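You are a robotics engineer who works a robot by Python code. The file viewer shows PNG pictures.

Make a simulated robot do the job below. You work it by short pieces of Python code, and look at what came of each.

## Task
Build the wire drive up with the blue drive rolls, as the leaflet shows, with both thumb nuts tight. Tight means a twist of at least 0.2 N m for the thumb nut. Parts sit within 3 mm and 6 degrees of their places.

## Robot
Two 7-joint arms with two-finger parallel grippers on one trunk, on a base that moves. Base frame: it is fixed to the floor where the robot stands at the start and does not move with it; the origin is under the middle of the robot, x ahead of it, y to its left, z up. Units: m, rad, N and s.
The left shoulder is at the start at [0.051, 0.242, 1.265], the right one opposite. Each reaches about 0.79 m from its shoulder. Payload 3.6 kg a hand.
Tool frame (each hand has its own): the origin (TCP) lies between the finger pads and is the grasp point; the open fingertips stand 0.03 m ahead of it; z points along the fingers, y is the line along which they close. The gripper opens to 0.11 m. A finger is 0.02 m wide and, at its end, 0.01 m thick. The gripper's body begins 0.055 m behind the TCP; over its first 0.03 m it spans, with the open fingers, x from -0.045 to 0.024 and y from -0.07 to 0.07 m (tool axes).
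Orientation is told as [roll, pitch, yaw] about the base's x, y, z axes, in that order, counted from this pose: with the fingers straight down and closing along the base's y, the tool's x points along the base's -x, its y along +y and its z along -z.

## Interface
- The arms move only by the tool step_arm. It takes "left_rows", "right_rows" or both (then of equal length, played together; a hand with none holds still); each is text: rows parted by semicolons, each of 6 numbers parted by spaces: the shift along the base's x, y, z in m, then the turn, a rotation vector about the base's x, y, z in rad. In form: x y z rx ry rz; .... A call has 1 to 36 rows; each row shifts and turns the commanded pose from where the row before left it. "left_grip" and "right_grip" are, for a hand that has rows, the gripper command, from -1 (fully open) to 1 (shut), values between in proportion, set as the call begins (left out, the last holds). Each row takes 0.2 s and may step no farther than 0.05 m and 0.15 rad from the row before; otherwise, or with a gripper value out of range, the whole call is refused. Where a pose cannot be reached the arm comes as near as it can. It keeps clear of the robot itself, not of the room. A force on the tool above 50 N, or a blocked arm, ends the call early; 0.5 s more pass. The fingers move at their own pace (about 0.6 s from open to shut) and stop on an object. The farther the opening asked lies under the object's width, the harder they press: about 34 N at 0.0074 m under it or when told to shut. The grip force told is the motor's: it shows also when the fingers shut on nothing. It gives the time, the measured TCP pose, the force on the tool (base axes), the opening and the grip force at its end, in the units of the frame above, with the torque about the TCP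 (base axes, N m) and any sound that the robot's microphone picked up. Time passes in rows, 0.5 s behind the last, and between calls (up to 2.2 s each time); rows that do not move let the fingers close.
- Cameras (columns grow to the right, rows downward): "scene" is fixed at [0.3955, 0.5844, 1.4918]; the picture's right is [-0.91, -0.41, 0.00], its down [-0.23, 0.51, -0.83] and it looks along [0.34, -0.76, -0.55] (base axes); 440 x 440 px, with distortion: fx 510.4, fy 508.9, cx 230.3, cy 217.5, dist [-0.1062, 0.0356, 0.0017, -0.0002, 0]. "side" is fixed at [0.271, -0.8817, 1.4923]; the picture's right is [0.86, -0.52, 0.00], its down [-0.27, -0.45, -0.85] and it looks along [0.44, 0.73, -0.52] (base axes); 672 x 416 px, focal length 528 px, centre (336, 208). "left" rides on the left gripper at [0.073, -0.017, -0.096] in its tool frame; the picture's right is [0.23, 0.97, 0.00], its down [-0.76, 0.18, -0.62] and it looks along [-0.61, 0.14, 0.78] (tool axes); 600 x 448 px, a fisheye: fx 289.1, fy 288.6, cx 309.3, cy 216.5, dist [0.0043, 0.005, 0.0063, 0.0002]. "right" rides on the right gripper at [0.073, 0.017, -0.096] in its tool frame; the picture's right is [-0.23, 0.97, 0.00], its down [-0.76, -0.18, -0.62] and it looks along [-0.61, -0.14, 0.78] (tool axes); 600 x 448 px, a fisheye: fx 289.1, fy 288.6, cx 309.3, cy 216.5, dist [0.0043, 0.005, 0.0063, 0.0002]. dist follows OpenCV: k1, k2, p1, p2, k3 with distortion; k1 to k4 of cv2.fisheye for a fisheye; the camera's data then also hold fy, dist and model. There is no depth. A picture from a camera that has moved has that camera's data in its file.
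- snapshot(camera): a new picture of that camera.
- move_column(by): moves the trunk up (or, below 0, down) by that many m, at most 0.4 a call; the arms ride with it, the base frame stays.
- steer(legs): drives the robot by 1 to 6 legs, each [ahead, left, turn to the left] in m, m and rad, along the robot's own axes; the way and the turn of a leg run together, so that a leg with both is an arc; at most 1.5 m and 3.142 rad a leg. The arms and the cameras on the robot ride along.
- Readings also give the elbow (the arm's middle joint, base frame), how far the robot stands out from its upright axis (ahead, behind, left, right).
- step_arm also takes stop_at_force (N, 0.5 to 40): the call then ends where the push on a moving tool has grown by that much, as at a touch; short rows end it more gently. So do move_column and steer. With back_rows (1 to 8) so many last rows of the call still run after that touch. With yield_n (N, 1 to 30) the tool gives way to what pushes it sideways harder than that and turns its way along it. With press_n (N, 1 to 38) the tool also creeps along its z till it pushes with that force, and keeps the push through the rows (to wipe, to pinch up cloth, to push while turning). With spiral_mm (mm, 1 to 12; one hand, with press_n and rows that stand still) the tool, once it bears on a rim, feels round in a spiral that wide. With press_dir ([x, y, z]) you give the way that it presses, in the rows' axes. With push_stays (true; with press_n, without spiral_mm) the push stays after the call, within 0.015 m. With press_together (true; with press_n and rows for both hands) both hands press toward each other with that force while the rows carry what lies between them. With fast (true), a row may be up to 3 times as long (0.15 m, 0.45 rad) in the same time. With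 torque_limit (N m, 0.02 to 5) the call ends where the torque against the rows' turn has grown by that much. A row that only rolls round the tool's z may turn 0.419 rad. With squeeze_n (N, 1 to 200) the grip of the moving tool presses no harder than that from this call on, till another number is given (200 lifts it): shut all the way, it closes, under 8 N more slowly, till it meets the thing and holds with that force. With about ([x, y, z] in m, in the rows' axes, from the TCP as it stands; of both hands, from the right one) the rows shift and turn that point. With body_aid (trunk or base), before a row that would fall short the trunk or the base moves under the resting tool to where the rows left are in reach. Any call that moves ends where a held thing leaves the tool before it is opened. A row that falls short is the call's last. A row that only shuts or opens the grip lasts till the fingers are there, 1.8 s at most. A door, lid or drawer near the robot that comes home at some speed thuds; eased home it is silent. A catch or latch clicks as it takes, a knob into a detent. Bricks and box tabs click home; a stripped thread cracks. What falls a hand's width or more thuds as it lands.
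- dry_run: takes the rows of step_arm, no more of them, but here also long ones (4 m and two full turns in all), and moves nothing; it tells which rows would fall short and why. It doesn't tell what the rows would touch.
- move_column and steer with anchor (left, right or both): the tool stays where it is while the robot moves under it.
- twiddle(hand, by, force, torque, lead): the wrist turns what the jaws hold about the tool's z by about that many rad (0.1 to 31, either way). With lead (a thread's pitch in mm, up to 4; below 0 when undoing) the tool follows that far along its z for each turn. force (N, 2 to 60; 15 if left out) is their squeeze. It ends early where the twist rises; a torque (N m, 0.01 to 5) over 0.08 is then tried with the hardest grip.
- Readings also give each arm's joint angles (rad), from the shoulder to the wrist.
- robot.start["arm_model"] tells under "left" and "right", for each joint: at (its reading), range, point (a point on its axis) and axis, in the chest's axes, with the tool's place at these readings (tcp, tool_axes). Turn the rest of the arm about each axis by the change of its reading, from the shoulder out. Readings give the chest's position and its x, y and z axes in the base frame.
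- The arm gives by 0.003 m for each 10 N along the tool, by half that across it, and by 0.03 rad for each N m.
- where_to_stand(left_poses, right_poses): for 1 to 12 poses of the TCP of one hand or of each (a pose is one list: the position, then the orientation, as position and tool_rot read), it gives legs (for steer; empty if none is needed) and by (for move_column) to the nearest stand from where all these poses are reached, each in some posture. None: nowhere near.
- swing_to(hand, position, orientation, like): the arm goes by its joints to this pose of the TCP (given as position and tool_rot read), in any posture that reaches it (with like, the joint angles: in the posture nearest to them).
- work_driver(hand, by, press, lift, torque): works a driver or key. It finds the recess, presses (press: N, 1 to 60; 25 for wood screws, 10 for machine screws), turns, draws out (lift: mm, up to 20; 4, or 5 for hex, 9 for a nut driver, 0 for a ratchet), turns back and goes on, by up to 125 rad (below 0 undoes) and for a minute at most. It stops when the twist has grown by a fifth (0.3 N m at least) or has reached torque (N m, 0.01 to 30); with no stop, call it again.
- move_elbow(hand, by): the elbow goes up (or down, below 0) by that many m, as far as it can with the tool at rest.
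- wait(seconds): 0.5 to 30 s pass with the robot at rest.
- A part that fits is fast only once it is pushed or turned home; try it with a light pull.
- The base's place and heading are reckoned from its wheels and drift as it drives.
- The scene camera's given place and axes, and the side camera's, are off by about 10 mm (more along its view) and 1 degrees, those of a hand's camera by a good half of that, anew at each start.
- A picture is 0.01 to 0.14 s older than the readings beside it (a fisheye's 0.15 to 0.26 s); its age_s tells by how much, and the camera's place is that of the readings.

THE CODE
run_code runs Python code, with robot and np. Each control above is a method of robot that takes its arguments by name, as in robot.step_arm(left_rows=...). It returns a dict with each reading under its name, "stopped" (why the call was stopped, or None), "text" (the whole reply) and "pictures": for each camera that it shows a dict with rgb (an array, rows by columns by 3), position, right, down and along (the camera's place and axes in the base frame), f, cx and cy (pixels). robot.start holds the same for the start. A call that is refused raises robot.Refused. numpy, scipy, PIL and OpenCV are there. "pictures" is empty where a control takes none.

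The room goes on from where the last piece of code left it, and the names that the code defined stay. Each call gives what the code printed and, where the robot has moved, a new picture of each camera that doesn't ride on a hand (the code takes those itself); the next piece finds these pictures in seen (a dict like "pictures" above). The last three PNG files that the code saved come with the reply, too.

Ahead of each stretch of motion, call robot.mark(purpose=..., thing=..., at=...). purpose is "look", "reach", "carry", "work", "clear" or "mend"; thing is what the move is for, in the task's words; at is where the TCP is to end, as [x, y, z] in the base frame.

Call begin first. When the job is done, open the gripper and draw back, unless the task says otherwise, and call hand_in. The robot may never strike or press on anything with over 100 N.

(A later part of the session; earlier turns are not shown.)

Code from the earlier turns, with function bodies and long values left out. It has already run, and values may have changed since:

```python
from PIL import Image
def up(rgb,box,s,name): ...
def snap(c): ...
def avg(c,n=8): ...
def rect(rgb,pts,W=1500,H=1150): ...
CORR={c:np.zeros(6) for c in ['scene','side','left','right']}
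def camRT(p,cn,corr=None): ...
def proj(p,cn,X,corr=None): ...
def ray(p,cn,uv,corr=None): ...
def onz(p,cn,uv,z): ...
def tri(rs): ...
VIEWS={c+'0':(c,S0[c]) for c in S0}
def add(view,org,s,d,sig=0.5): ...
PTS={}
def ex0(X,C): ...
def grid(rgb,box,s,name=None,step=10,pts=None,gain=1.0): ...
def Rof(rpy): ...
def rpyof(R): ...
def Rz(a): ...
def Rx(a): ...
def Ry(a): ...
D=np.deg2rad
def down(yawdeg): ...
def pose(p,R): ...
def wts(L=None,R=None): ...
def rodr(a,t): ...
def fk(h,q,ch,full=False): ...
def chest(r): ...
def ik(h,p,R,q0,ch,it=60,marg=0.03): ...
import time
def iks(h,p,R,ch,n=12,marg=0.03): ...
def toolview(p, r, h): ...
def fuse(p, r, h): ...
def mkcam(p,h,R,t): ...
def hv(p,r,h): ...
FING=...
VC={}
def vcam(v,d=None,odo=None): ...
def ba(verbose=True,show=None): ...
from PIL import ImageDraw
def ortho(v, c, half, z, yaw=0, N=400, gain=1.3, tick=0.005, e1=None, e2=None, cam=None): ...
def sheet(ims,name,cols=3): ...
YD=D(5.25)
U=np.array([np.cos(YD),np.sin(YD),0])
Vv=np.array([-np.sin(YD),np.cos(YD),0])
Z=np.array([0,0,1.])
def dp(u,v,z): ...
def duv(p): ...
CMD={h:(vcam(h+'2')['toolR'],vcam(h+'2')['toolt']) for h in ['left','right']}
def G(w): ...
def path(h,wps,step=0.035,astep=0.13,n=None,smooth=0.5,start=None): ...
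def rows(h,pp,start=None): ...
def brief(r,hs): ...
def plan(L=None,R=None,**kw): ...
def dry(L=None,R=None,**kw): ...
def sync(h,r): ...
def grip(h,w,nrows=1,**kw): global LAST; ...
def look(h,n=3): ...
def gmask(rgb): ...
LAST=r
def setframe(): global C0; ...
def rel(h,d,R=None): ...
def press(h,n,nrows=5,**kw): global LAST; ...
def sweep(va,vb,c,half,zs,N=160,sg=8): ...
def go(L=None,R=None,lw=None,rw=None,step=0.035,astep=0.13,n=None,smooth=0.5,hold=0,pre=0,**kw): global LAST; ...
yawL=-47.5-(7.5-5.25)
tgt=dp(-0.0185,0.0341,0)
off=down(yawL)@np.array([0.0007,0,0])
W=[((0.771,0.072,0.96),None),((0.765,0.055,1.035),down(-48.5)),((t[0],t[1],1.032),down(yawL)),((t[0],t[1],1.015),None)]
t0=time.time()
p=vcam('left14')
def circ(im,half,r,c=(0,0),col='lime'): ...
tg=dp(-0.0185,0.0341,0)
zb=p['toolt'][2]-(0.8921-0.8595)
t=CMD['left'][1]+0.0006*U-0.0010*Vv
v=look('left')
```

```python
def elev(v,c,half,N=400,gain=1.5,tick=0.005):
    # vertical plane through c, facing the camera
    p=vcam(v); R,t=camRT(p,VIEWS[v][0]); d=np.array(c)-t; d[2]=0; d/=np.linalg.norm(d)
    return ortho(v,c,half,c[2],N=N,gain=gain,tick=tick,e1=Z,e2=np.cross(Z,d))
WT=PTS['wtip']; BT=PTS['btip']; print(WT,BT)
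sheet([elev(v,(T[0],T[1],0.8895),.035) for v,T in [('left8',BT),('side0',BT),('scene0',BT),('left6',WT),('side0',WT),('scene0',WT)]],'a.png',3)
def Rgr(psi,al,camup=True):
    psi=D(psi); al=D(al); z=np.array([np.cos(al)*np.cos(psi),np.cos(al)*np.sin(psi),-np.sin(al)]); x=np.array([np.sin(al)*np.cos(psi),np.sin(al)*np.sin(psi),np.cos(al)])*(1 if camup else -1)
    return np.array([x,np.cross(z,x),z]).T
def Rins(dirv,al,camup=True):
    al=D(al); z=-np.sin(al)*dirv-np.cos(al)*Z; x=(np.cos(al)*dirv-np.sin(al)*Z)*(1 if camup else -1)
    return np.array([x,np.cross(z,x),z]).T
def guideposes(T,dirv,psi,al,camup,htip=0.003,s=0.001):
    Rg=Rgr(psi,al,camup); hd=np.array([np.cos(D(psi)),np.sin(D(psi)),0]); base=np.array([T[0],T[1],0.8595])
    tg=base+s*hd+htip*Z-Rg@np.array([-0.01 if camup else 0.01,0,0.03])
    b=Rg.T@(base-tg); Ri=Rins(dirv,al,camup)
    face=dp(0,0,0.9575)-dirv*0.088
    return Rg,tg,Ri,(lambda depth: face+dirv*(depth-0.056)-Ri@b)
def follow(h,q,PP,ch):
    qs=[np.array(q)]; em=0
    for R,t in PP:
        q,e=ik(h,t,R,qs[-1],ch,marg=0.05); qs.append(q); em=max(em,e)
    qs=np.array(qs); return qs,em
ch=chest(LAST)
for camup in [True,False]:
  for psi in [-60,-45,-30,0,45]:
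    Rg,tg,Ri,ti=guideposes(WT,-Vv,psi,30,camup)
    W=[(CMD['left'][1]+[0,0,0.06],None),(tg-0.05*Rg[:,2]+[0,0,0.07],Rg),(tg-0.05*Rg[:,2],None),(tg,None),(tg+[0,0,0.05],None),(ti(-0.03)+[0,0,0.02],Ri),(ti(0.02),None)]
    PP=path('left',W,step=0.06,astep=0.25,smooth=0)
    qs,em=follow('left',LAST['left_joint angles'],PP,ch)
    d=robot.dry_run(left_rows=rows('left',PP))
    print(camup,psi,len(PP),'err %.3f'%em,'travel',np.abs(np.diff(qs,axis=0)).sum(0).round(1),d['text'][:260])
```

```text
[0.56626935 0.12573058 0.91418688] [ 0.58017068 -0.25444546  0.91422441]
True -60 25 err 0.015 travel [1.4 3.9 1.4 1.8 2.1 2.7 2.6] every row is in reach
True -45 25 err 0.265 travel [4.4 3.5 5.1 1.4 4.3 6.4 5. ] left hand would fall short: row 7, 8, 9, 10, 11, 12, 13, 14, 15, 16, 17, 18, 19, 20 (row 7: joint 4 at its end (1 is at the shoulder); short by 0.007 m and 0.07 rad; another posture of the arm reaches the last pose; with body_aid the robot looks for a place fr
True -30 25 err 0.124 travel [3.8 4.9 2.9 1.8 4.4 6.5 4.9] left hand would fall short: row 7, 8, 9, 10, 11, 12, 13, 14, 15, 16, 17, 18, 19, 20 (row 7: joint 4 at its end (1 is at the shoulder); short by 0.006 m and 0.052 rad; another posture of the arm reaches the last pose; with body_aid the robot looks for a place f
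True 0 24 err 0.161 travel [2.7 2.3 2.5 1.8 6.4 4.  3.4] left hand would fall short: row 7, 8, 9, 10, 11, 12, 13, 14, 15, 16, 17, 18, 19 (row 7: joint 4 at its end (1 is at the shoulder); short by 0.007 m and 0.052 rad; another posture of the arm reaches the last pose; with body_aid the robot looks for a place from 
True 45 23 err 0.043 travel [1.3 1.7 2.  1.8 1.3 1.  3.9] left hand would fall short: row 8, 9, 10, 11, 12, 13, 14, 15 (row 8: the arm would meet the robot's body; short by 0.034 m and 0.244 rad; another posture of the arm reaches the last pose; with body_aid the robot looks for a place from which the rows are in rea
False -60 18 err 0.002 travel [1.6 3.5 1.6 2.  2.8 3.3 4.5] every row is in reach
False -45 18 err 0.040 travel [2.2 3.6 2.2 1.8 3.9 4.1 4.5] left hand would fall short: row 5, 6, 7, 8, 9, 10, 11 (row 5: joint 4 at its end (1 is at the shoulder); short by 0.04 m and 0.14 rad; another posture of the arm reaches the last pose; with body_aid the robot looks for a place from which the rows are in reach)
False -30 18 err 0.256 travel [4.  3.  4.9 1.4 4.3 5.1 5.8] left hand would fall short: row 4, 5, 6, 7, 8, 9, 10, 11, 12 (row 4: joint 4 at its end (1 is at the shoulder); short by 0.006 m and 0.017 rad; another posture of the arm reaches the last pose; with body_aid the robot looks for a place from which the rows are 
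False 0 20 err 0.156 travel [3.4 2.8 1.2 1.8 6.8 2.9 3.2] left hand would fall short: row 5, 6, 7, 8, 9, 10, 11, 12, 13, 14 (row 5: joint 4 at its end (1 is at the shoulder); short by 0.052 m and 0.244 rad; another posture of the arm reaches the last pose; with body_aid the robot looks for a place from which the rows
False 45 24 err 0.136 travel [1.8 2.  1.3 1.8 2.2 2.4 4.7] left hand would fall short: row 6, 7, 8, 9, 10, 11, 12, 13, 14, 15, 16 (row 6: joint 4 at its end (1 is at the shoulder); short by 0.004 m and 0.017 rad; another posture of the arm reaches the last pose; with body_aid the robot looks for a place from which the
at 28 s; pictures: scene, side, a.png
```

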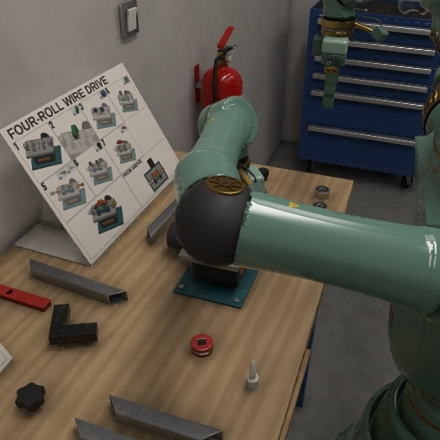

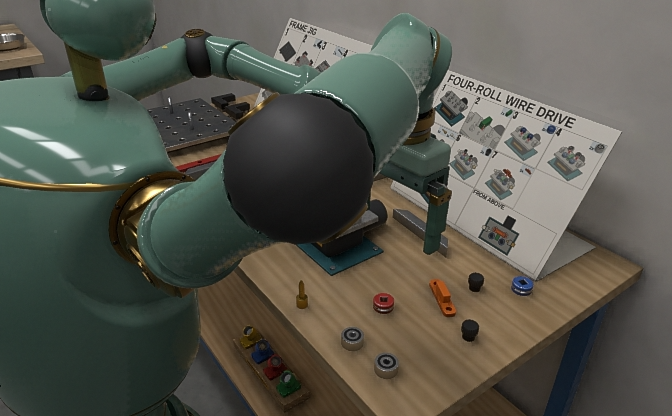

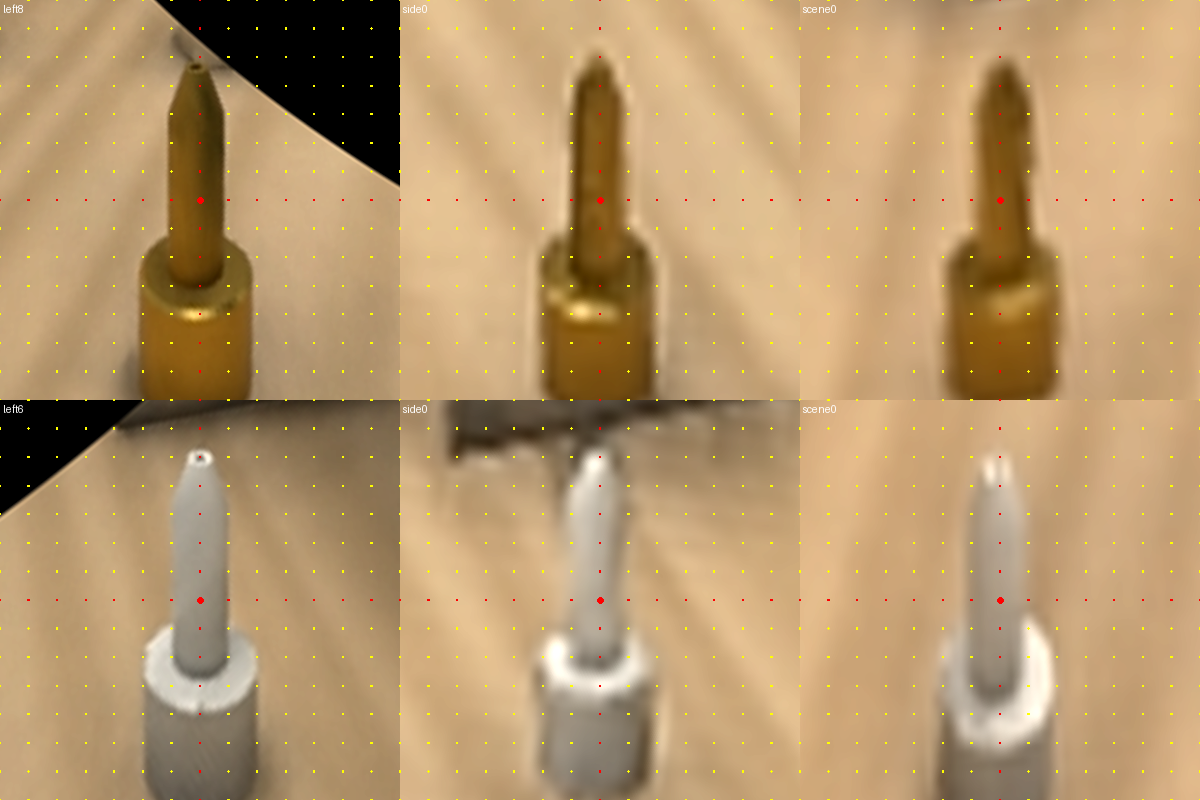

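```python
W=[(CMD['left'][1]+[0,0,0.055],None),((0.66,0.04,1.045),Rgr(-45,80,False)),((0.62,0.16,1.02),Rgr(-40,62,False))]
dry(W)
robot.mark(purpose='clear',thing='blue drive roll (left)',at=[0.62,0.16,1.02])
r=grip('left',0.043)
r=go(L=W,smooth=0.4)
vl=look('left')
BR=PTS['blueR']
W=[((0.85,-0.43,1.06),down(38)),((BR[0]-0.005,BR[1],0.98),down(45)),((BR[0],BR[1],0.925),None),((BR[0],BR[1],0.892),None)]
dry(R=W)
qs,em=follow('right',LAST['right_joint angles'],path('right',W),chest(LAST)); print(qs[-1].round(2),em,fk('right',qs[-1],chest(LAST),True)[2].round(3))
Image.fromarray(VIEWS[vl][1]['rgb']).save('a.png')
```

```text
10 rows: every row is in reach
left pos [ 0.6972 -0.0747  0.9823] rot [ -0.1   0.3 -49.7] err mm [-1.2  0.8 -0.2] mrad [ 4.  1. -9.] F [-0.7, 0.7, 0.3] T [0.0, -0.03, -0.01] w 0.0428 ff 0.2 
   q [1.915, 0.199, -1.663, 1.667, 2.29, -1.812, 0.977] elbow [0.5889, 0.1909, 1.1913]
t 29.1 stopped None {'left_mean force': [-0.24, 0.19, 0.04], 'right_mean force': [0.02, -0.3, 0.16]}
left pos [0.6198 0.1607 1.0208] rot [  0.2 -28.1 -40.9] err mm [-0.2  0.7  0.8] mrad [  2.  -3. -13.] F [0.1, -0.1, 1.0] T [0.01, 0.0, 0.01] w 0.0428 ff 0.1 
   q [1.772, 1.325, -1.408, 2.342, 2.033, -1.433, 0.56] elbow [0.3411, 0.4154, 1.1491]
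t 31.6 stopped None {}
left16 fused [0.6194 0.1602 1.0208] minus cmd [-0.6  0.2  0.8]
14 rows: right hand would fall short: row 14 (row 14: joint 1, 2 at its end (1 is at the shoulder); short by 0.014 m and 0.0 rad; another posture of the arm reaches the last pose; with body_aid the robot looks for a place from which the rows are in reach)
[-1.1   2.52  0.7   1.03  2.54 -1.3  -0.09] 0.017871656961032413 [[ 0.364 -0.304  1.143]
 [ 0.376 -0.371  1.143]
 [ 0.457 -0.412  1.164]
 [ 0.661 -0.491  1.195]
 [ 0.754 -0.483  1.171]
 [ 0.921 -0.425  1.088]
 [ 0.923 -0.425  1.033]]
at 32 s; pictures: scene, side, a.png
```

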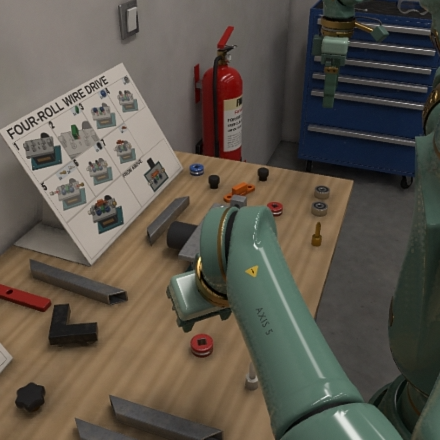

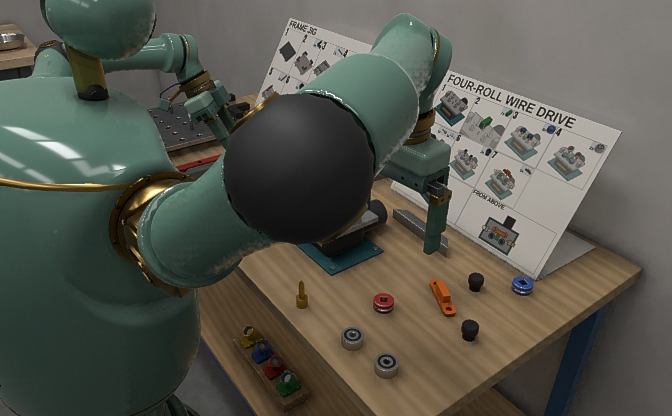

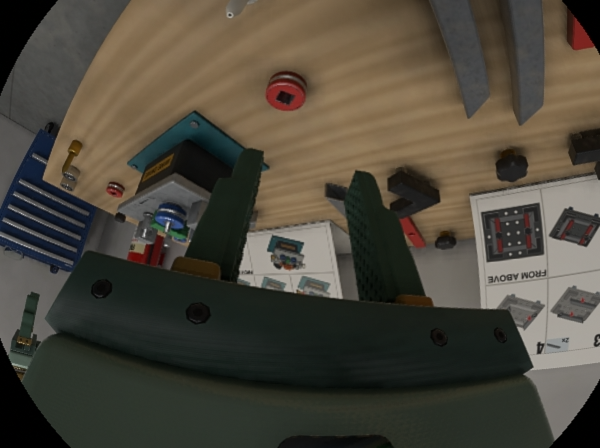

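```python
ch=chest(LAST); qr=np.array(LAST['right_joint angles']); print(qr)
pre=np.array([0.90,-0.42,1.0])
sols=iks('right',pre,down(45),ch,60,marg=0.1)
def swingpath(h,qa,qb,ch,n=21):
    return np.array([fk(h,qa+(qb-qa)*s,ch)[0] for s in np.linspace(0,1,n)])
for q in sorted(sols,key=lambda q:np.abs(q-qr).sum()):
    tp=swingpath('right',qr,q,ch); a,b=tp[0],tp[-1]; d=(b-a)/np.linalg.norm(b-a); dev=np.linalg.norm(np.cross(tp-a,d),axis=1).max()
    qs,em=follow('right',q,path('right',[((BR[0],BR[1],0.892),None),((0.9,-0.4,1.04),None),(dp(-0.018,-0.034,1.03),down(60)),(dp(-0.018,0.034,1.0),down(30))],start=(down(45),pre)),ch)
    print(q.round(2),'dq %.1f dev %.2f zmin %.2f xmax %.2f'%(np.abs(q-qr).sum(),dev,tp[:,2].min(),tp[:,0].max()),'elbow',fk('right',q,ch,True)[2][3].round(2),'err %.3f'%em)
```

```text
[ 0.426  2.222  0.124  2.225  2.859 -1.773  1.126]
[-0.83  2.47  0.66  1.2   2.63 -1.52  0.07] dq 4.6 dev 0.05 zmin 1.00 xmax 0.90 elbow [ 0.63 -0.51  1.26] err 0.175
[-0.83  2.47  0.66  1.2   2.63 -1.52  0.07] dq 4.6 dev 0.05 zmin 1.00 xmax 0.90 elbow [ 0.63 -0.51  1.26] err 0.175
[-0.83  2.47  0.66  1.2   2.63 -1.52  0.07] dq 4.6 dev 0.05 zmin 1.00 xmax 0.90 elbow [ 0.63 -0.51  1.26] err 0.175
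[-0.87  2.43  0.75  1.2   2.58 -1.57  0.11] dq 4.7 dev 0.05 zmin 1.00 xmax 0.90 elbow [ 0.63 -0.52  1.25] err 0.175
[-0.98  2.36  1.    1.2   2.46 -1.71  0.22] dq 4.8 dev 0.06 zmin 1.00 xmax 0.90 elbow [ 0.63 -0.53  1.22] err 0.175
[ 1.4   0.68 -0.68  1.2   2.23 -2.76  0.85] dq 6.2 dev 0.13 zmin 1.00 xmax 0.90 elbow [ 0.65 -0.51  1.08] err 0.000
[ 1.45  0.72 -0.79  1.2   2.2  -2.63  0.76] dq 6.3 dev 0.12 zmin 1.00 xmax 0.90 elbow [ 0.65 -0.52  1.09] err 0.000
[ 1.97  0.83 -1.78  1.2   2.34 -1.91  0.36] dq 7.3 dev 0.10 zmin 0.97 xmax 0.90 elbow [ 0.64 -0.54  1.19] err 0.000
[ 2.07  0.81 -1.96  1.2   2.39 -1.81  0.29] dq 7.5 dev 0.09 zmin 0.97 xmax 0.90 elbow [ 0.64 -0.54  1.2 ] err 0.000
[ 2.15  0.79 -2.11  1.2   2.45 -1.73  0.23] dq 7.8 dev 0.08 zmin 0.96 xmax 0.90 elbow [ 0.63 -0.53  1.22] err 0.000
[ 2.26  0.72 -2.35  1.2   2.56 -1.59  0.13] dq 8.3 dev 0.09 zmin 0.95 xmax 0.90 elbow [ 0.63 -0.52  1.24] err 0.000
[ 1.48 -0.17  0.87  1.2   0.18 -2.76 -0.2 ] dq 10.2 dev 0.32 zmin 1.00 xmax 0.91 elbow [ 0.67 -0.29  1.08] err 0.186
[ 1.5  -0.18  0.91  1.2   0.08 -2.7  -0.27] dq 10.4 dev 0.32 zmin 1.00 xmax 0.91 elbow [ 0.67 -0.28  1.08] err 0.186
[ 1.5  -0.19  0.91  1.2   0.08 -2.69 -0.27] dq 10.4 dev 0.33 zmin 1.00 xmax 0.91 elbow [ 0.67 -0.28  1.08] err 0.186
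[ 1.51 -0.2   0.94  1.2   0.01 -2.65 -0.32] dq 10.5 dev 0.33 zmin 1.00 xmax 0.91 elbow [ 0.67 -0.28  1.08] err 0.186
[ 1.55 -0.22  1.02  1.2  -0.16 -2.54 -0.43] dq 10.8 dev 0.35 zmin 1.00 xmax 0.91 elbow [ 0.67 -0.27  1.09] err 0.186
[ 1.57 -0.23  1.05  1.2  -0.22 -2.5  -0.47] dq 11.0 dev 0.36 zmin 1.00 xmax 0.91 elbow [ 0.67 -0.27  1.1 ] err 0.186
[-0.83  2.47  0.66  1.2  -1.4   1.52  2.32] dq 11.8 dev 0.27 zmin 1.00 xmax 0.95 elbow [ 0.63 -0.51  1.26] err 0.178
[-0.83  2.47  0.66  1.2  -1.4   1.52  2.32] dq 11.8 dev 0.27 zmin 1.00 xmax 0.95 elbow [ 0.63 -0.51  1.26] err 0.178
[-0.83  2.47  0.66  1.2  -1.4   1.52  2.32] dq 11.8 dev 0.27 zmin 1.00 xmax 0.95 elbow [ 0.63 -0.51  1.26] err 0.178
[-0.83  2.47  0.66  1.2  -1.4   1.52  2.32] dq 11.8 dev 0.27 zmin 1.00 xmax 0.95 elbow [ 0.63 -0.51  1.26] err 0.178
[-0.83  2.47  0.66  1.2  -1.4   1.52  2.32] dq 11.8 dev 0.27 zmin 1.00 xmax 0.95 elbow [ 0.63 -0.51  1.26] err 0.178
[ 1.57 -0.23  1.05  1.2   0.95  2.51  0.69] dq 12.2 dev 0.47 zmin 1.00 xmax 0.90 elbow [ 0.67 -0.27  1.1 ] err 0.343
[ 1.63 -0.26  1.18  1.2   0.94  2.36  0.78] dq 12.2 dev 0.48 zmin 1.00 xmax 0.90 elbow [ 0.67 -0.26  1.12] err 0.377
[-0.89  2.42  0.8   1.2  -1.53  1.6   2.33] dq 12.2 dev 0.28 zmin 1.00 xmax 0.94 elbow [ 0.63 -0.52  1.24] err 0.178
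[ 1.48 -0.17  0.87  1.2   0.92  2.76  0.54] dq 12.3 dev 0.46 zmin 1.00 xmax 0.90 elbow [ 0.67 -0.29  1.08] err 0.343
[ 1.48 -0.17  0.87  1.2   0.92  2.76  0.54] dq 12.3 dev 0.46 zmin 1.00 xmax 0.90 elbow [ 0.67 -0.29  1.08] err 0.343
[ 1.48 -0.17  0.87  1.2   0.92  2.76  0.54] dq 12.3 dev 0.46 zmin 1.00 xmax 0.90 elbow [ 0.67 -0.29  1.07] err 0.343
[ 1.48 -0.17  0.87  1.2   0.92  2.76  0.54] dq 12.3 dev 0.46 zmin 1.00 xmax 0.90 elbow [ 0.67 -0.29  1.07] err 0.343
[ 1.48 -0.17  0.87  1.2   0.92  2.76  0.54] dq 12.3 dev 0.46 zmin 1.00 xmax 0.90 elbow [ 0.67 -0.29  1.07] err 0.343
[ 1.48 -0.17  0.87  1.2   0.92  2.76  0.54] dq 12.3 dev 0.46 zmin 1.00 xmax 0.90 elbow [ 0.67 -0.29  1.08] err 0.343
[ 1.48 -0.17  0.87  1.2   0.92  2.76  0.54] dq 12.3 dev 0.46 zmin 1.00 xmax 0.90 elbow [ 0.67 -0.29  1.07] err 0.343
[ 2.02 -0.28  1.88  1.2  -1.36 -1.75 -0.93] dq 13.2 dev 0.49 zmin 0.96 xmax 0.90 elbow [ 0.66 -0.26  1.21] err 0.369
[ 2.08 -0.26  1.99  1.2  -1.49 -1.67 -0.94] dq 13.5 dev 0.51 zmin 0.95 xmax 0.90 elbow [ 0.66 -0.27  1.23] err 0.369
[ 2.29 -0.11  2.42  1.2  -2.02 -1.39 -0.88] dq 14.8 dev 0.55 zmin 0.89 xmax 0.90 elbow [ 0.65 -0.31  1.28] err 0.369
[ 1.57  0.79 -1.06  1.2  -2.74  2.38  1.97] dq 15.4 dev 0.30 zmin 1.00 xmax 0.90 elbow [ 0.64 -0.53  1.11] err 0.041
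[ 1.56  0.79 -1.04  1.2  -2.76  2.4   1.95] dq 15.4 dev 0.30 zmin 1.00 xmax 0.90 elbow [ 0.64 -0.53  1.11] err 0.041
[ 1.56  0.79 -1.04  1.2  -2.76  2.4   1.95] dq 15.4 dev 0.30 zmin 1.00 xmax 0.90 elbow [ 0.64 -0.53  1.11] err 0.041
[ 1.56  0.79 -1.04  1.2  -2.76  2.4   1.95] dq 15.4 dev 0.30 zmin 1.00 xmax 0.90 elbow [ 0.64 -0.53  1.11] err 0.041
[ 1.92  0.84 -1.69  1.2  -2.11  1.97  2.24] dq 15.5 dev 0.26 zmin 0.99 xmax 0.92 elbow [ 0.64 -0.54  1.18] err 0.041
[ 2.3   0.68 -2.47  1.2  -1.41  1.53  2.32] dq 15.8 dev 0.18 zmin 0.98 xmax 0.95 elbow [ 0.63 -0.51  1.26] err 0.081
at 32 s; pictures: none, as the robot has not moved
```

```python
HAND=np.array([[x,y,0.03] for x in(-.01,.01) for y in(-.065,.065)]+[[x,y,z] for x in(-.045,.024) for y in(-.075,.075) for z in(-.055,-.1)]+[[x,y,z] for x in(.06,.11) for y in(-.035,.035) for z in(-.085,-.13)])
def leaf(X): # distance in front of the leaflet's plane
    a=np.array([0.981,-0.421,0.861]); n=np.cross(np.array([0.954,-0.001,0.862])-a,np.array([1.126,-0.414,1.124])-a); n/=np.linalg.norm(n); n*=-np.sign(n[0]); return (X-a)@n
pre=np.array([0.90,-0.42,1.02])
q,e=ik('right',pre,down(40),[1.85,0.83,-1.55,1.2,2.28,-2.05,0.4],ch); print(q.round(2),e)
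for s in np.linspace(0,1,11):
    p_,R_,ps,_=fk('right',qr+(q-qr)*s,ch,True); X=p_+HAND@R_.T
    print(p_.round(3),R_[:,2].round(2),'zmin %.3f leaf %.3f'%(X[:,2].min(),leaf(X).min()),ps[3].round(2))
robot.mark(purpose='reach',thing='blue drive roll (right)',at=[float(BR[0]),float(BR[1]),0.893])
r=robot.swing_to(hand='right',position=pre.tolist(),orientation=[0,0,float(D(40))],like=q.tolist()); LAST=r
CMD['right']=(down(40),pre); brief(r,['right'])
v=look('right')
sheet([ortho(v,BR,.03,.8767,0,N=600,gain=1.6),Image.fromarray(VIEWS[v][1]['rgb'])],'a.png',2)
```

```text
[ 1.9   0.83 -1.58  1.18  2.33 -2.09  0.54] 2.3904204306413266e-06
[ 0.627 -0.434  1.138] [ 0.  0. -1.] zmin 1.108 leaf 0.414 [ 0.4  -0.62  1.34]
[ 0.652 -0.471  1.137] [ 0.06  0.13 -0.99] zmin 1.099 leaf 0.392 [ 0.39 -0.64  1.29]
[ 0.675 -0.502  1.124] [ 0.1   0.24 -0.96] zmin 1.079 leaf 0.364 [ 0.4  -0.66  1.25]
[ 0.699 -0.522  1.101] [ 0.11  0.33 -0.94] zmin 1.050 leaf 0.329 [ 0.41 -0.68  1.21]
[ 0.726 -0.529  1.071] [ 0.1   0.4  -0.91] zmin 1.018 leaf 0.289 [ 0.44 -0.68  1.17]
[ 0.756 -0.522  1.042] [ 0.07  0.43 -0.9 ] zmin 0.987 leaf 0.245 [ 0.47 -0.67  1.14]
[ 0.786 -0.504  1.017] [ 0.03  0.43 -0.9 ] zmin 0.962 leaf 0.203 [ 0.51 -0.66  1.12]
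[ 0.816 -0.48   0.999] [-0.01  0.39 -0.92] zmin 0.947 leaf 0.164 [ 0.55 -0.63  1.12]
[ 0.845 -0.455  0.993] [-0.04  0.3  -0.95] zmin 0.944 leaf 0.132 [ 0.58 -0.61  1.13]
[ 0.873 -0.434  0.998] [-0.04  0.17 -0.98] zmin 0.958 leaf 0.107 [ 0.61 -0.57  1.15]
[ 0.9  -0.42  1.02] [-0.  0. -1.] zmin 0.990 leaf 0.092 [ 0.64 -0.54  1.17]
right pos [ 0.9004 -0.4204  1.0197] rot [ 0.1 -0.1 39.8] err mm [ 0.4 -0.4 -0.3] mrad [ 2. -1. -3.] F [-0.2, -0.2, -0.7] T [0.01, 0.0, 0.0] w 0.1097 ff 0.1 
   q [1.857, 0.833, -1.531, 1.18, 2.313, -2.107, 0.555] elbow [0.6404, -0.5387, 1.1724]
t 34.5 stopped None {}
right17 fused [ 0.9001 -0.4202  1.019 ] minus cmd [ 0.1 -0.2 -1. ]
at 35 s; pictures: scene, side, a.png
```

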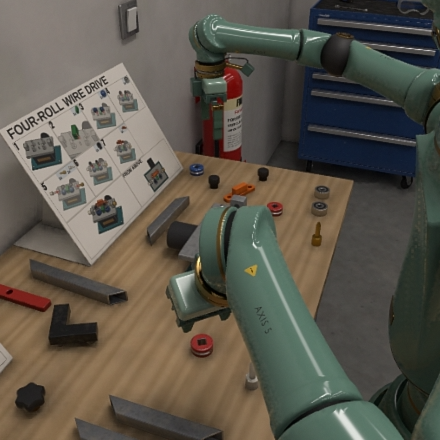

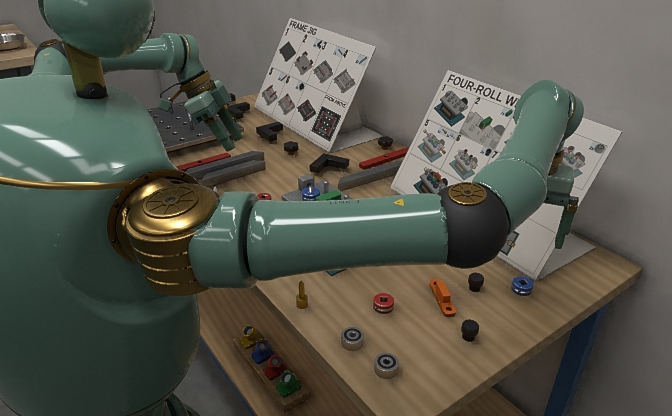

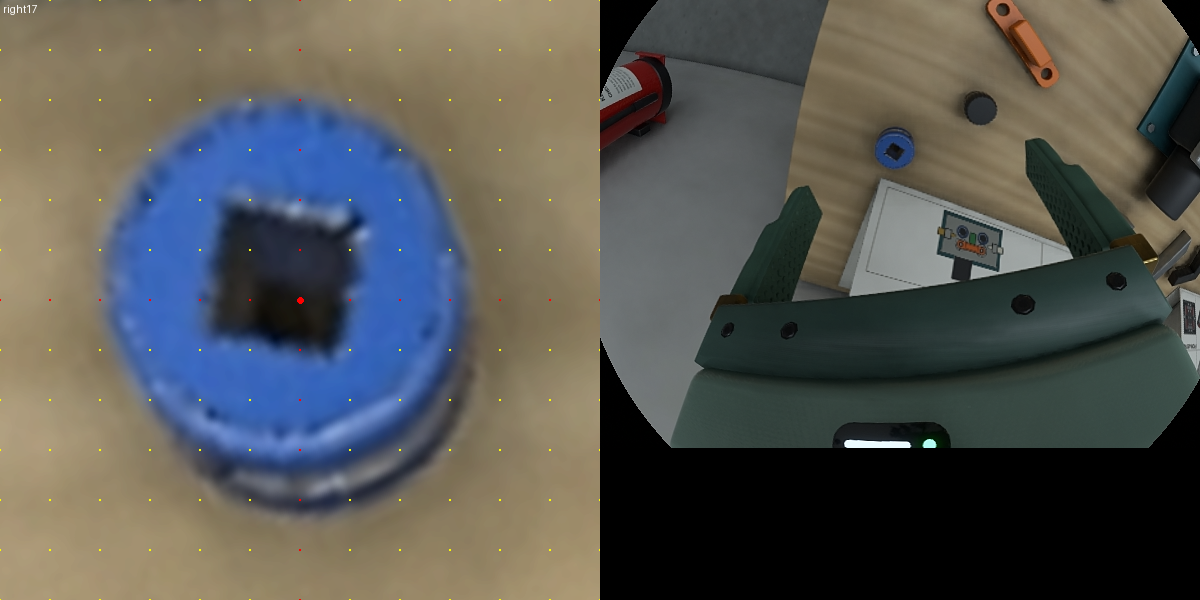

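```python
grid(VIEWS['right17'][1]['rgb'],(260,0,600,290),4.2,'b.png',gain=1.3)
BRg=np.array([0.9435,-0.4192])
X=np.array([BRg[0],BRg[1],0.893])+HAND@down(45).T; print(leaf(X).round(3)[4:12],X[4:12].round(3))
W=[((BRg[0],BRg[1],0.955),down(45)),((BRg[0],BRg[1],0.918),None)]
dry(R=W+[((BRg[0],BRg[1],0.893),None)])
r=go(R=W,rw=0.052,hold=1,step=0.025,smooth=0.4)
v=look('right')
sheet([ortho(v,BRg,.03,.8767,0,N=600,gain=1.6),Image.fromarray(VIEWS[v][1]['rgb'])],'a.png',2)
```

```text
[0.002 0.024 0.088 0.11  0.047 0.069 0.134 0.156] [[ 1.028 -0.44   0.948]
 [ 1.028 -0.44   0.993]
 [ 0.922 -0.334  0.948]
 [ 0.922 -0.334  0.993]
 [ 0.98  -0.489  0.948]
 [ 0.98  -0.489  0.993]
 [ 0.873 -0.383  0.948]
 [ 0.873 -0.383  0.993]]
6 rows: every row is in reach
right pos [ 0.9433 -0.4182  0.9179] rot [-0.1 -0.2 44.8] err mm [-0.2  1.  -0.1] mrad [ 1. -4. -3.] F [-0.4, -0.4, -0.2] T [-0.03, 0.03, -0.01] w 0.0518 ff 0.0 
   q [1.637, 0.668, -1.45, 0.855, 2.068, -1.871, 0.173] elbow [0.6627, -0.4952, 1.1185]
t 36.7 stopped None {}
right18 fused [ 0.9427 -0.4191  0.9182] minus cmd [-0.8  0.1  0.2]
at 37 s; pictures: scene, side, b.png, a.png
```

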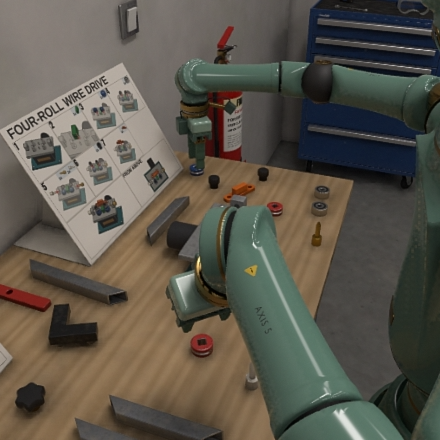

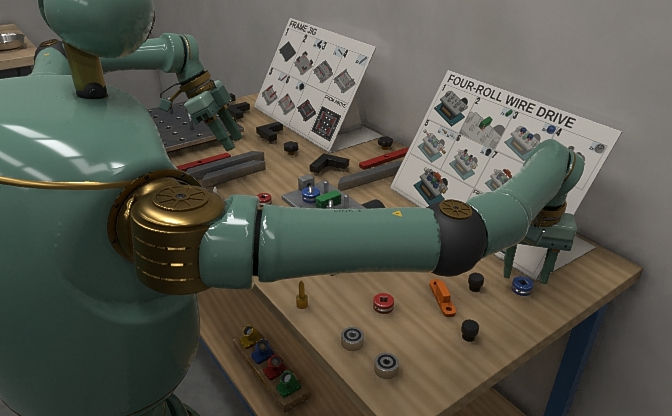

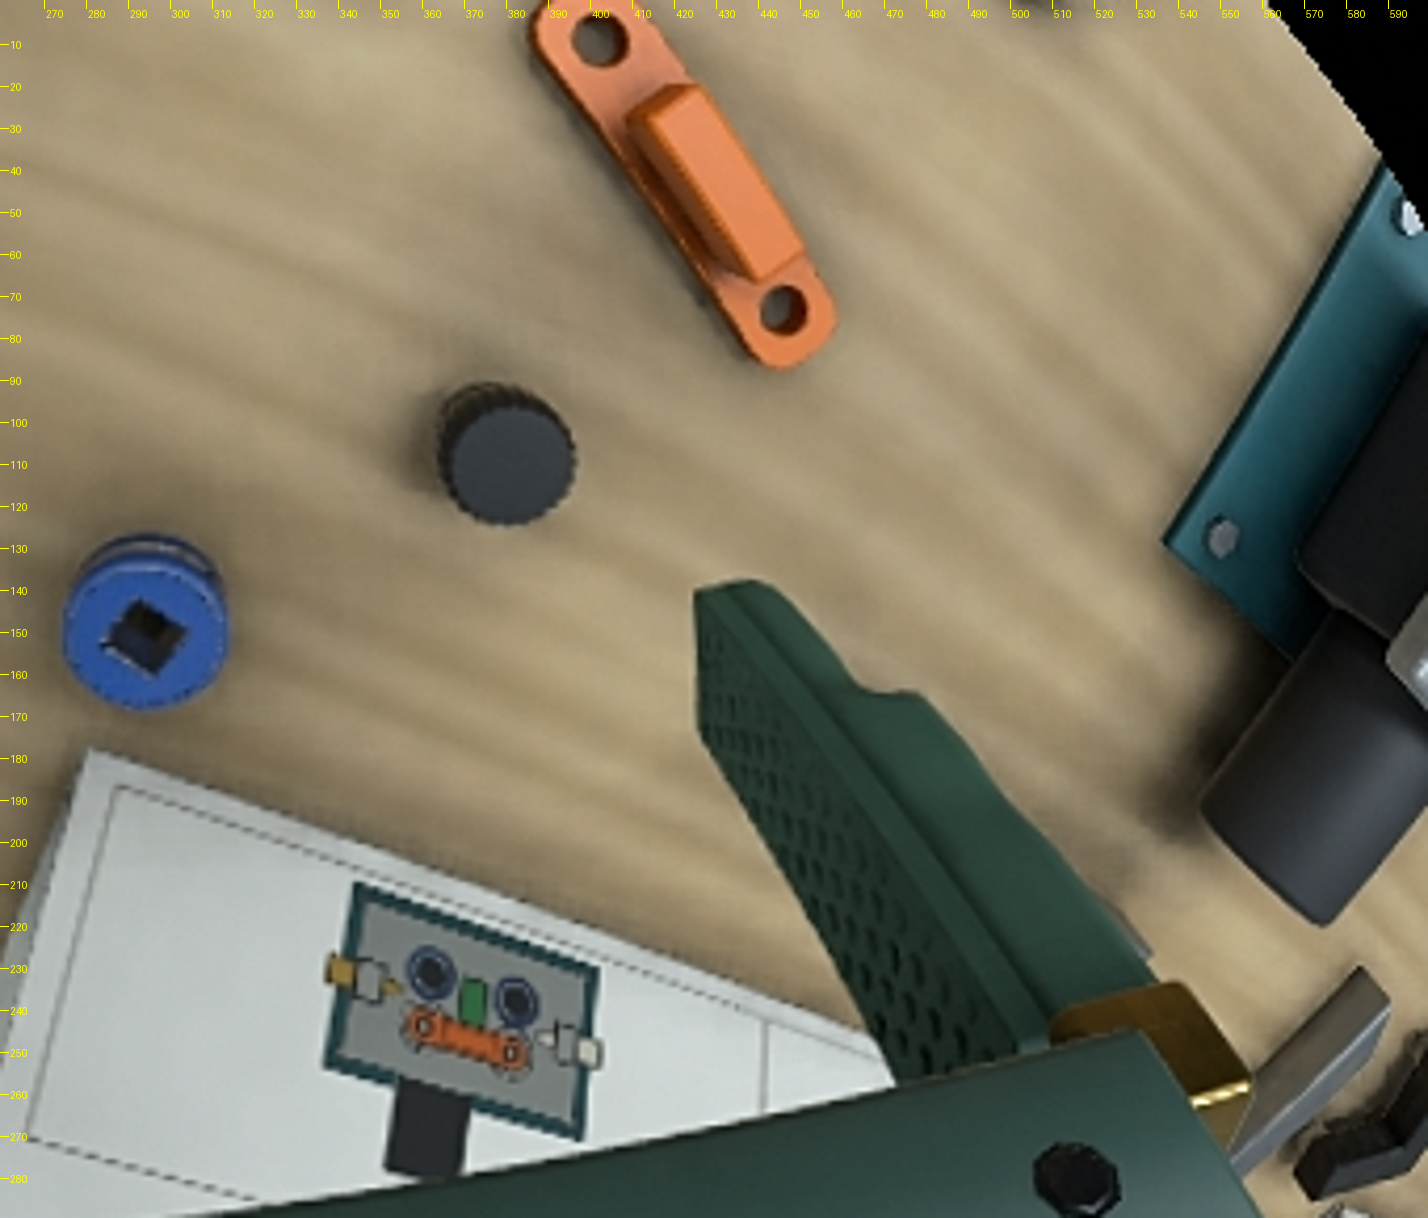

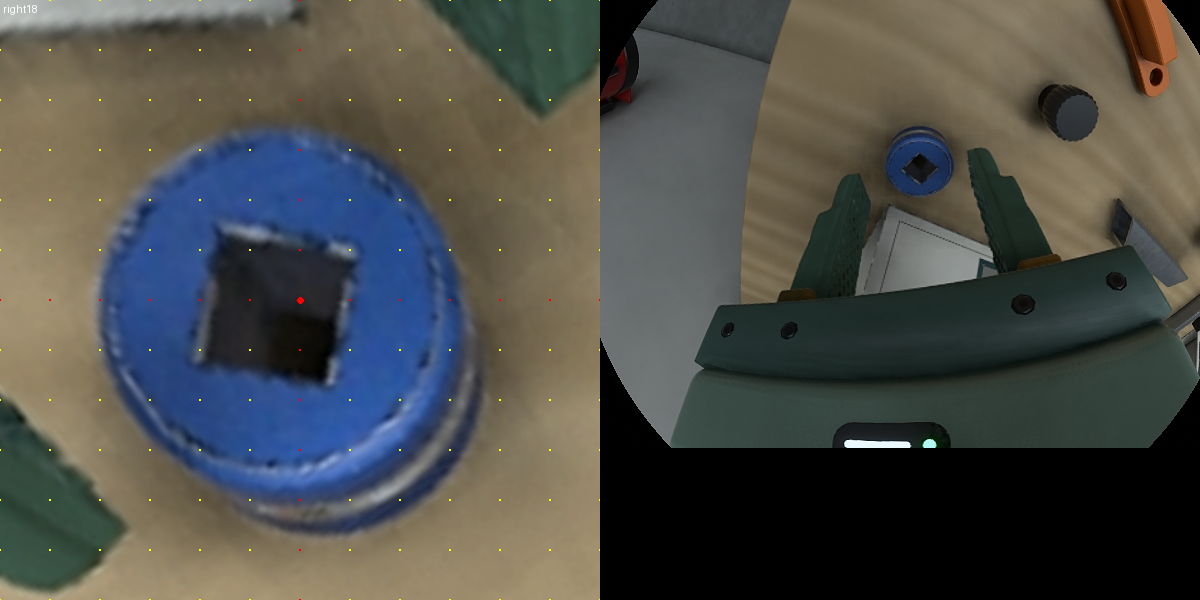

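```python
add('right17',(260,0),4.2,dict(blueR=(144,638),nutA=(510,466),h2=(600,41),h1=(784,311),tFR=(1162,541)))
r=go(R=[((0.9436,-0.4175,0.893),None)],step=0.015)
r=grip('right',0.026)
v=look('right'); p=vcam(v); vg=v
im1=ortho(v,p['toolt'],.03,.8767,D(-10.2),N=600,gain=1.8)
yawR=45+10.2+5.25
t=dp(-0.0185,-0.0341,0)
W=[((0.935,-0.413,0.96),None),((0.88,-0.36,1.03),down(49)),((0.74,-0.19,1.04),down(58)),((t[0],t[1],1.035),down(yawR)),((t[0],t[1],1.015),None)]
dry(R=W)
if 0.032<r['right_grip_width']<0.038:
    robot.mark(purpose='carry',thing='blue drive roll (right)',at=[float(t[0]),float(t[1]),0.982])
    r=go(R=W,hold=1,smooth=0.4,step=0.04)
    v=look('right')
    grid(VIEWS[v][1]['rgb'],(130,20,500,300),4,'a.png',gain=1.3)
im1.save('b.png')
```

```text
right pos [ 0.9433 -0.4177  0.8938] rot [ 0.  -0.1 44.8] err mm [-0.3 -0.2  0.8] mrad [ 1. -1. -3.] F [-0.1, 0.3, 0.4] T [-0.03, -0.02, -0.03] w 0.0518 ff 0.1 
   q [1.592, 0.649, -1.443, 0.824, 2.028, -1.815, 0.134] elbow [0.6616, -0.4874, 1.1083]
t 37.8 stopped None {}
right pos [ 0.9432 -0.4181  0.8934] rot [ 0.  -0.1 44.8] err mm [-0.4 -0.6  0.4] mrad [ 1. -1. -3.] F [-0.4, -0.5, 0.4] T [-0.01, 0.02, -0.03] w 0.0348 ff 30.6 
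   q [1.592, 0.649, -1.443, 0.824, 2.028, -1.815, 0.134] elbow [0.6616, -0.4874, 1.1083]
t 38.3 stopped None {'left_mean force': [0.39, -0.2, 0.34], 'right_mean force': [-0.28, -0.08, 0.13]}
right19 fused [ 0.9431 -0.4181  0.8931] minus cmd [-0.5 -0.6  0.1]
15 rows: every row is in reach
right pos [ 0.7032 -0.1422  1.0155] rot [-0.1  0.4 60.4] err mm [-0.3  0.6  0.5] mrad [-7.  2. -0.] F [0.4, -0.5, -0.5] T [0.0, 0.02, 0.01] w 0.0348 ff 30.4 
   q [1.965, 0.454, -1.62, 1.862, 2.375, -1.899, 1.136] elbow [0.6777, -0.4293, 1.2061]
t 41.3 stopped None {}
right20 fused [ 0.7035 -0.1426  1.0151] minus cmd [0.  0.2 0.1]
at 41 s; pictures: scene, side, a.png, b.png
```

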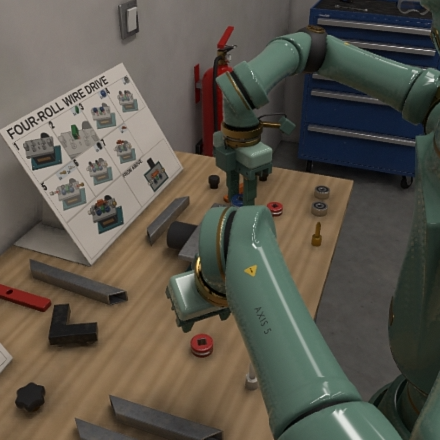

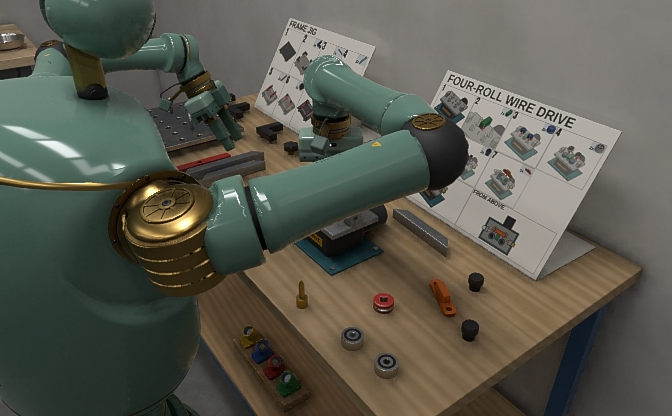

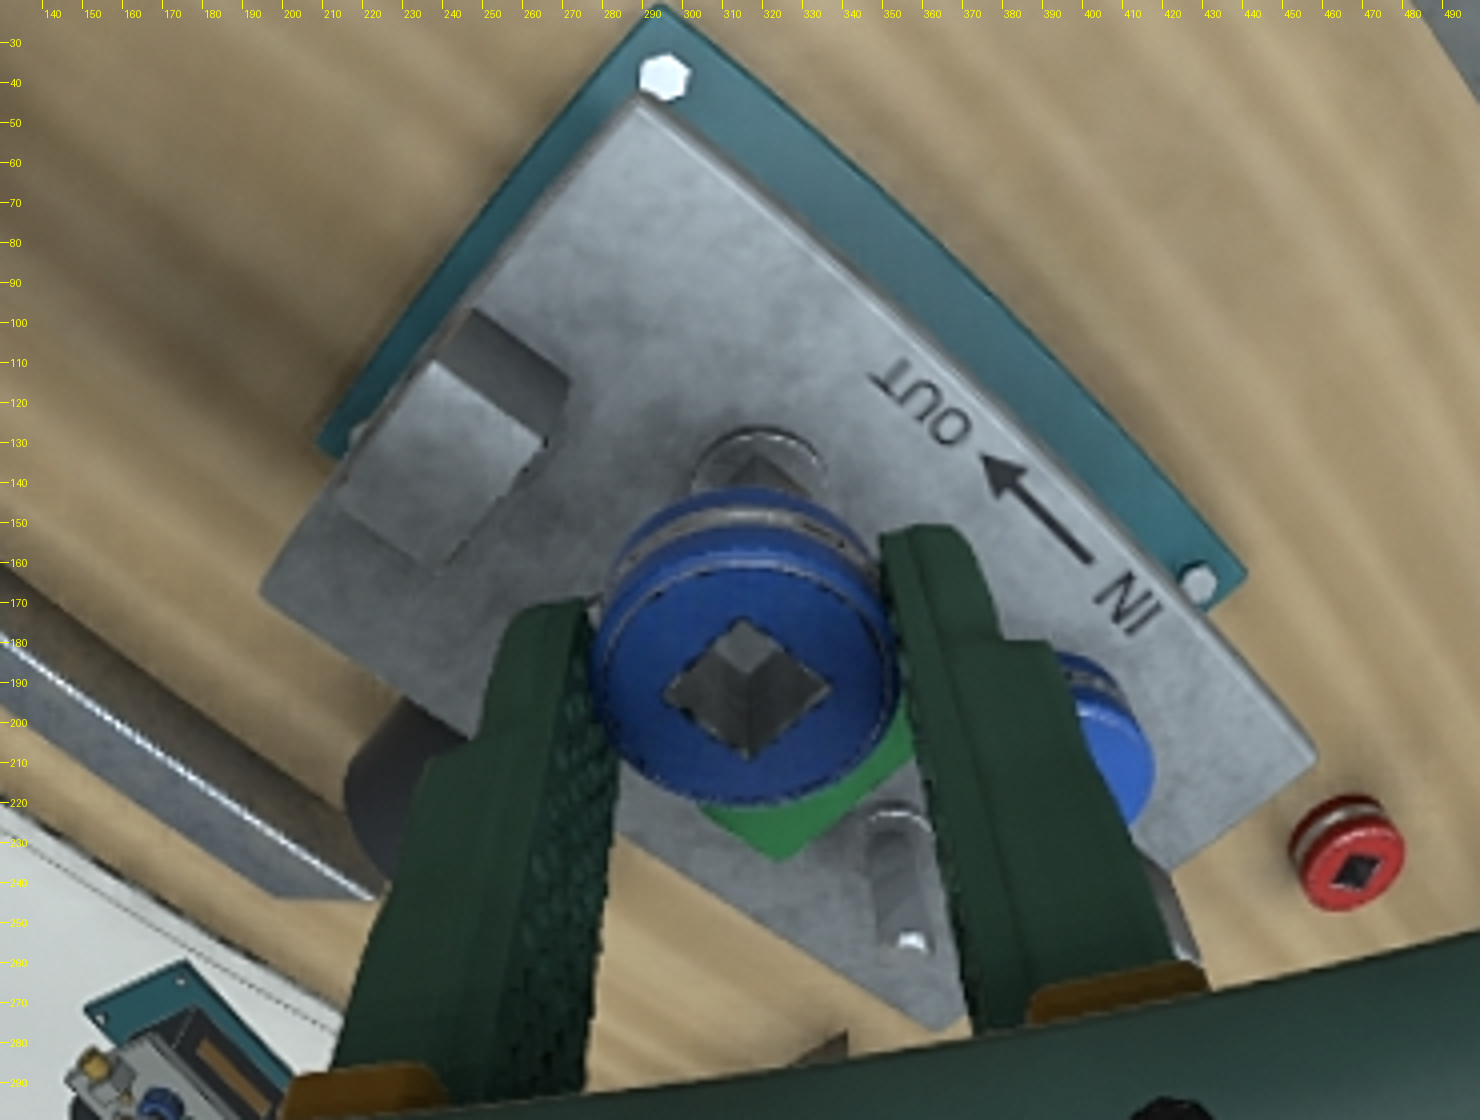

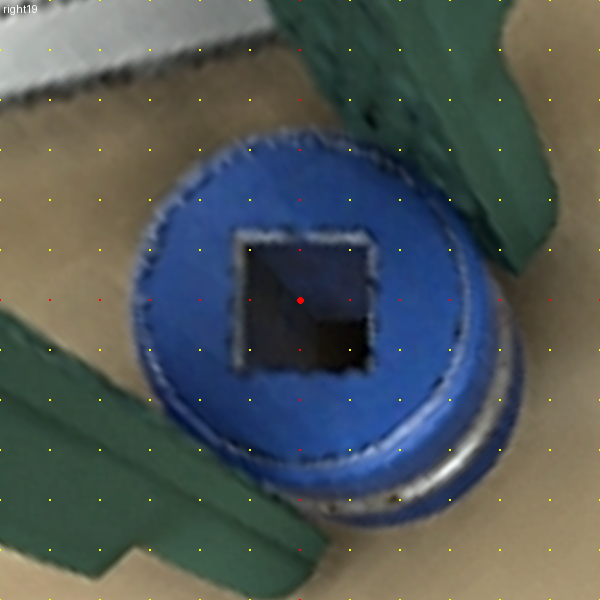

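```python
add('right20',(130,20),4,dict(sNR=(664,77),sNL=(1199,583),tNL=(1249,573),tFR=(316,441),pNR=(640,100),pNL=(1319,760),pFR=(257,596),pFL=(936,1032),kR1=(435,360),kR2=(546,442),kR3=(435,575),kR4=(337,511),bL=(907,946),redL=(1357,871)))
FING['right']+=[((1,1),0.0348,(879/4+129.5,535/4+19.5)),((1,-1),0.0348,(587/4+129.5,597/4+19.5))]
ba(verbose=False); setframe(); print(VC['right20'],CORR['right'])
p=vcam('right20'); print(duv(p['toolt']),np.rad2deg(rpyof(p['toolR'])))
tg=dp(-0.0185,-0.0341,0); zb=p['toolt'][2]-(0.8934-0.8595)
sheet([circ(ortho('right20',tg,.025,zb,YD,N=600,gain=1.8),.025,.018),circ(ortho('right20',tg,.025,zb+0.0172,YD,N=600,gain=1.8),.025,.018),circ(ortho('right20',tg,.025,0.948,YD,N=600,gain=1.5),.025,.0105)],'a.png',2)
```

```text
C0 [ 0.7186 -0.1066  0.    ] [array([-0.0187,  0.034 ,  0.9761]), array([-0.0185, -0.0342,  0.976 ]), array([0.019 , 0.0342, 0.9749]), array([ 0.0183, -0.0341,  0.9751]), array([-0.0163, -0.0003,  0.9551]), array([ 0.0155, -0.0001,  0.9551])]
[ 0.00095431 -0.00228282  0.0064931   0.00120267 -0.00042244 -0.00191465] [-0.00167195 -0.00056608  0.00260507  0.0006027  -0.01219427  0.00291706]
[-0.01756481 -0.0368374   1.02163279] [-0.00924095  0.26564741 60.2674858 ]
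at 41 s; pictures: a.png
```

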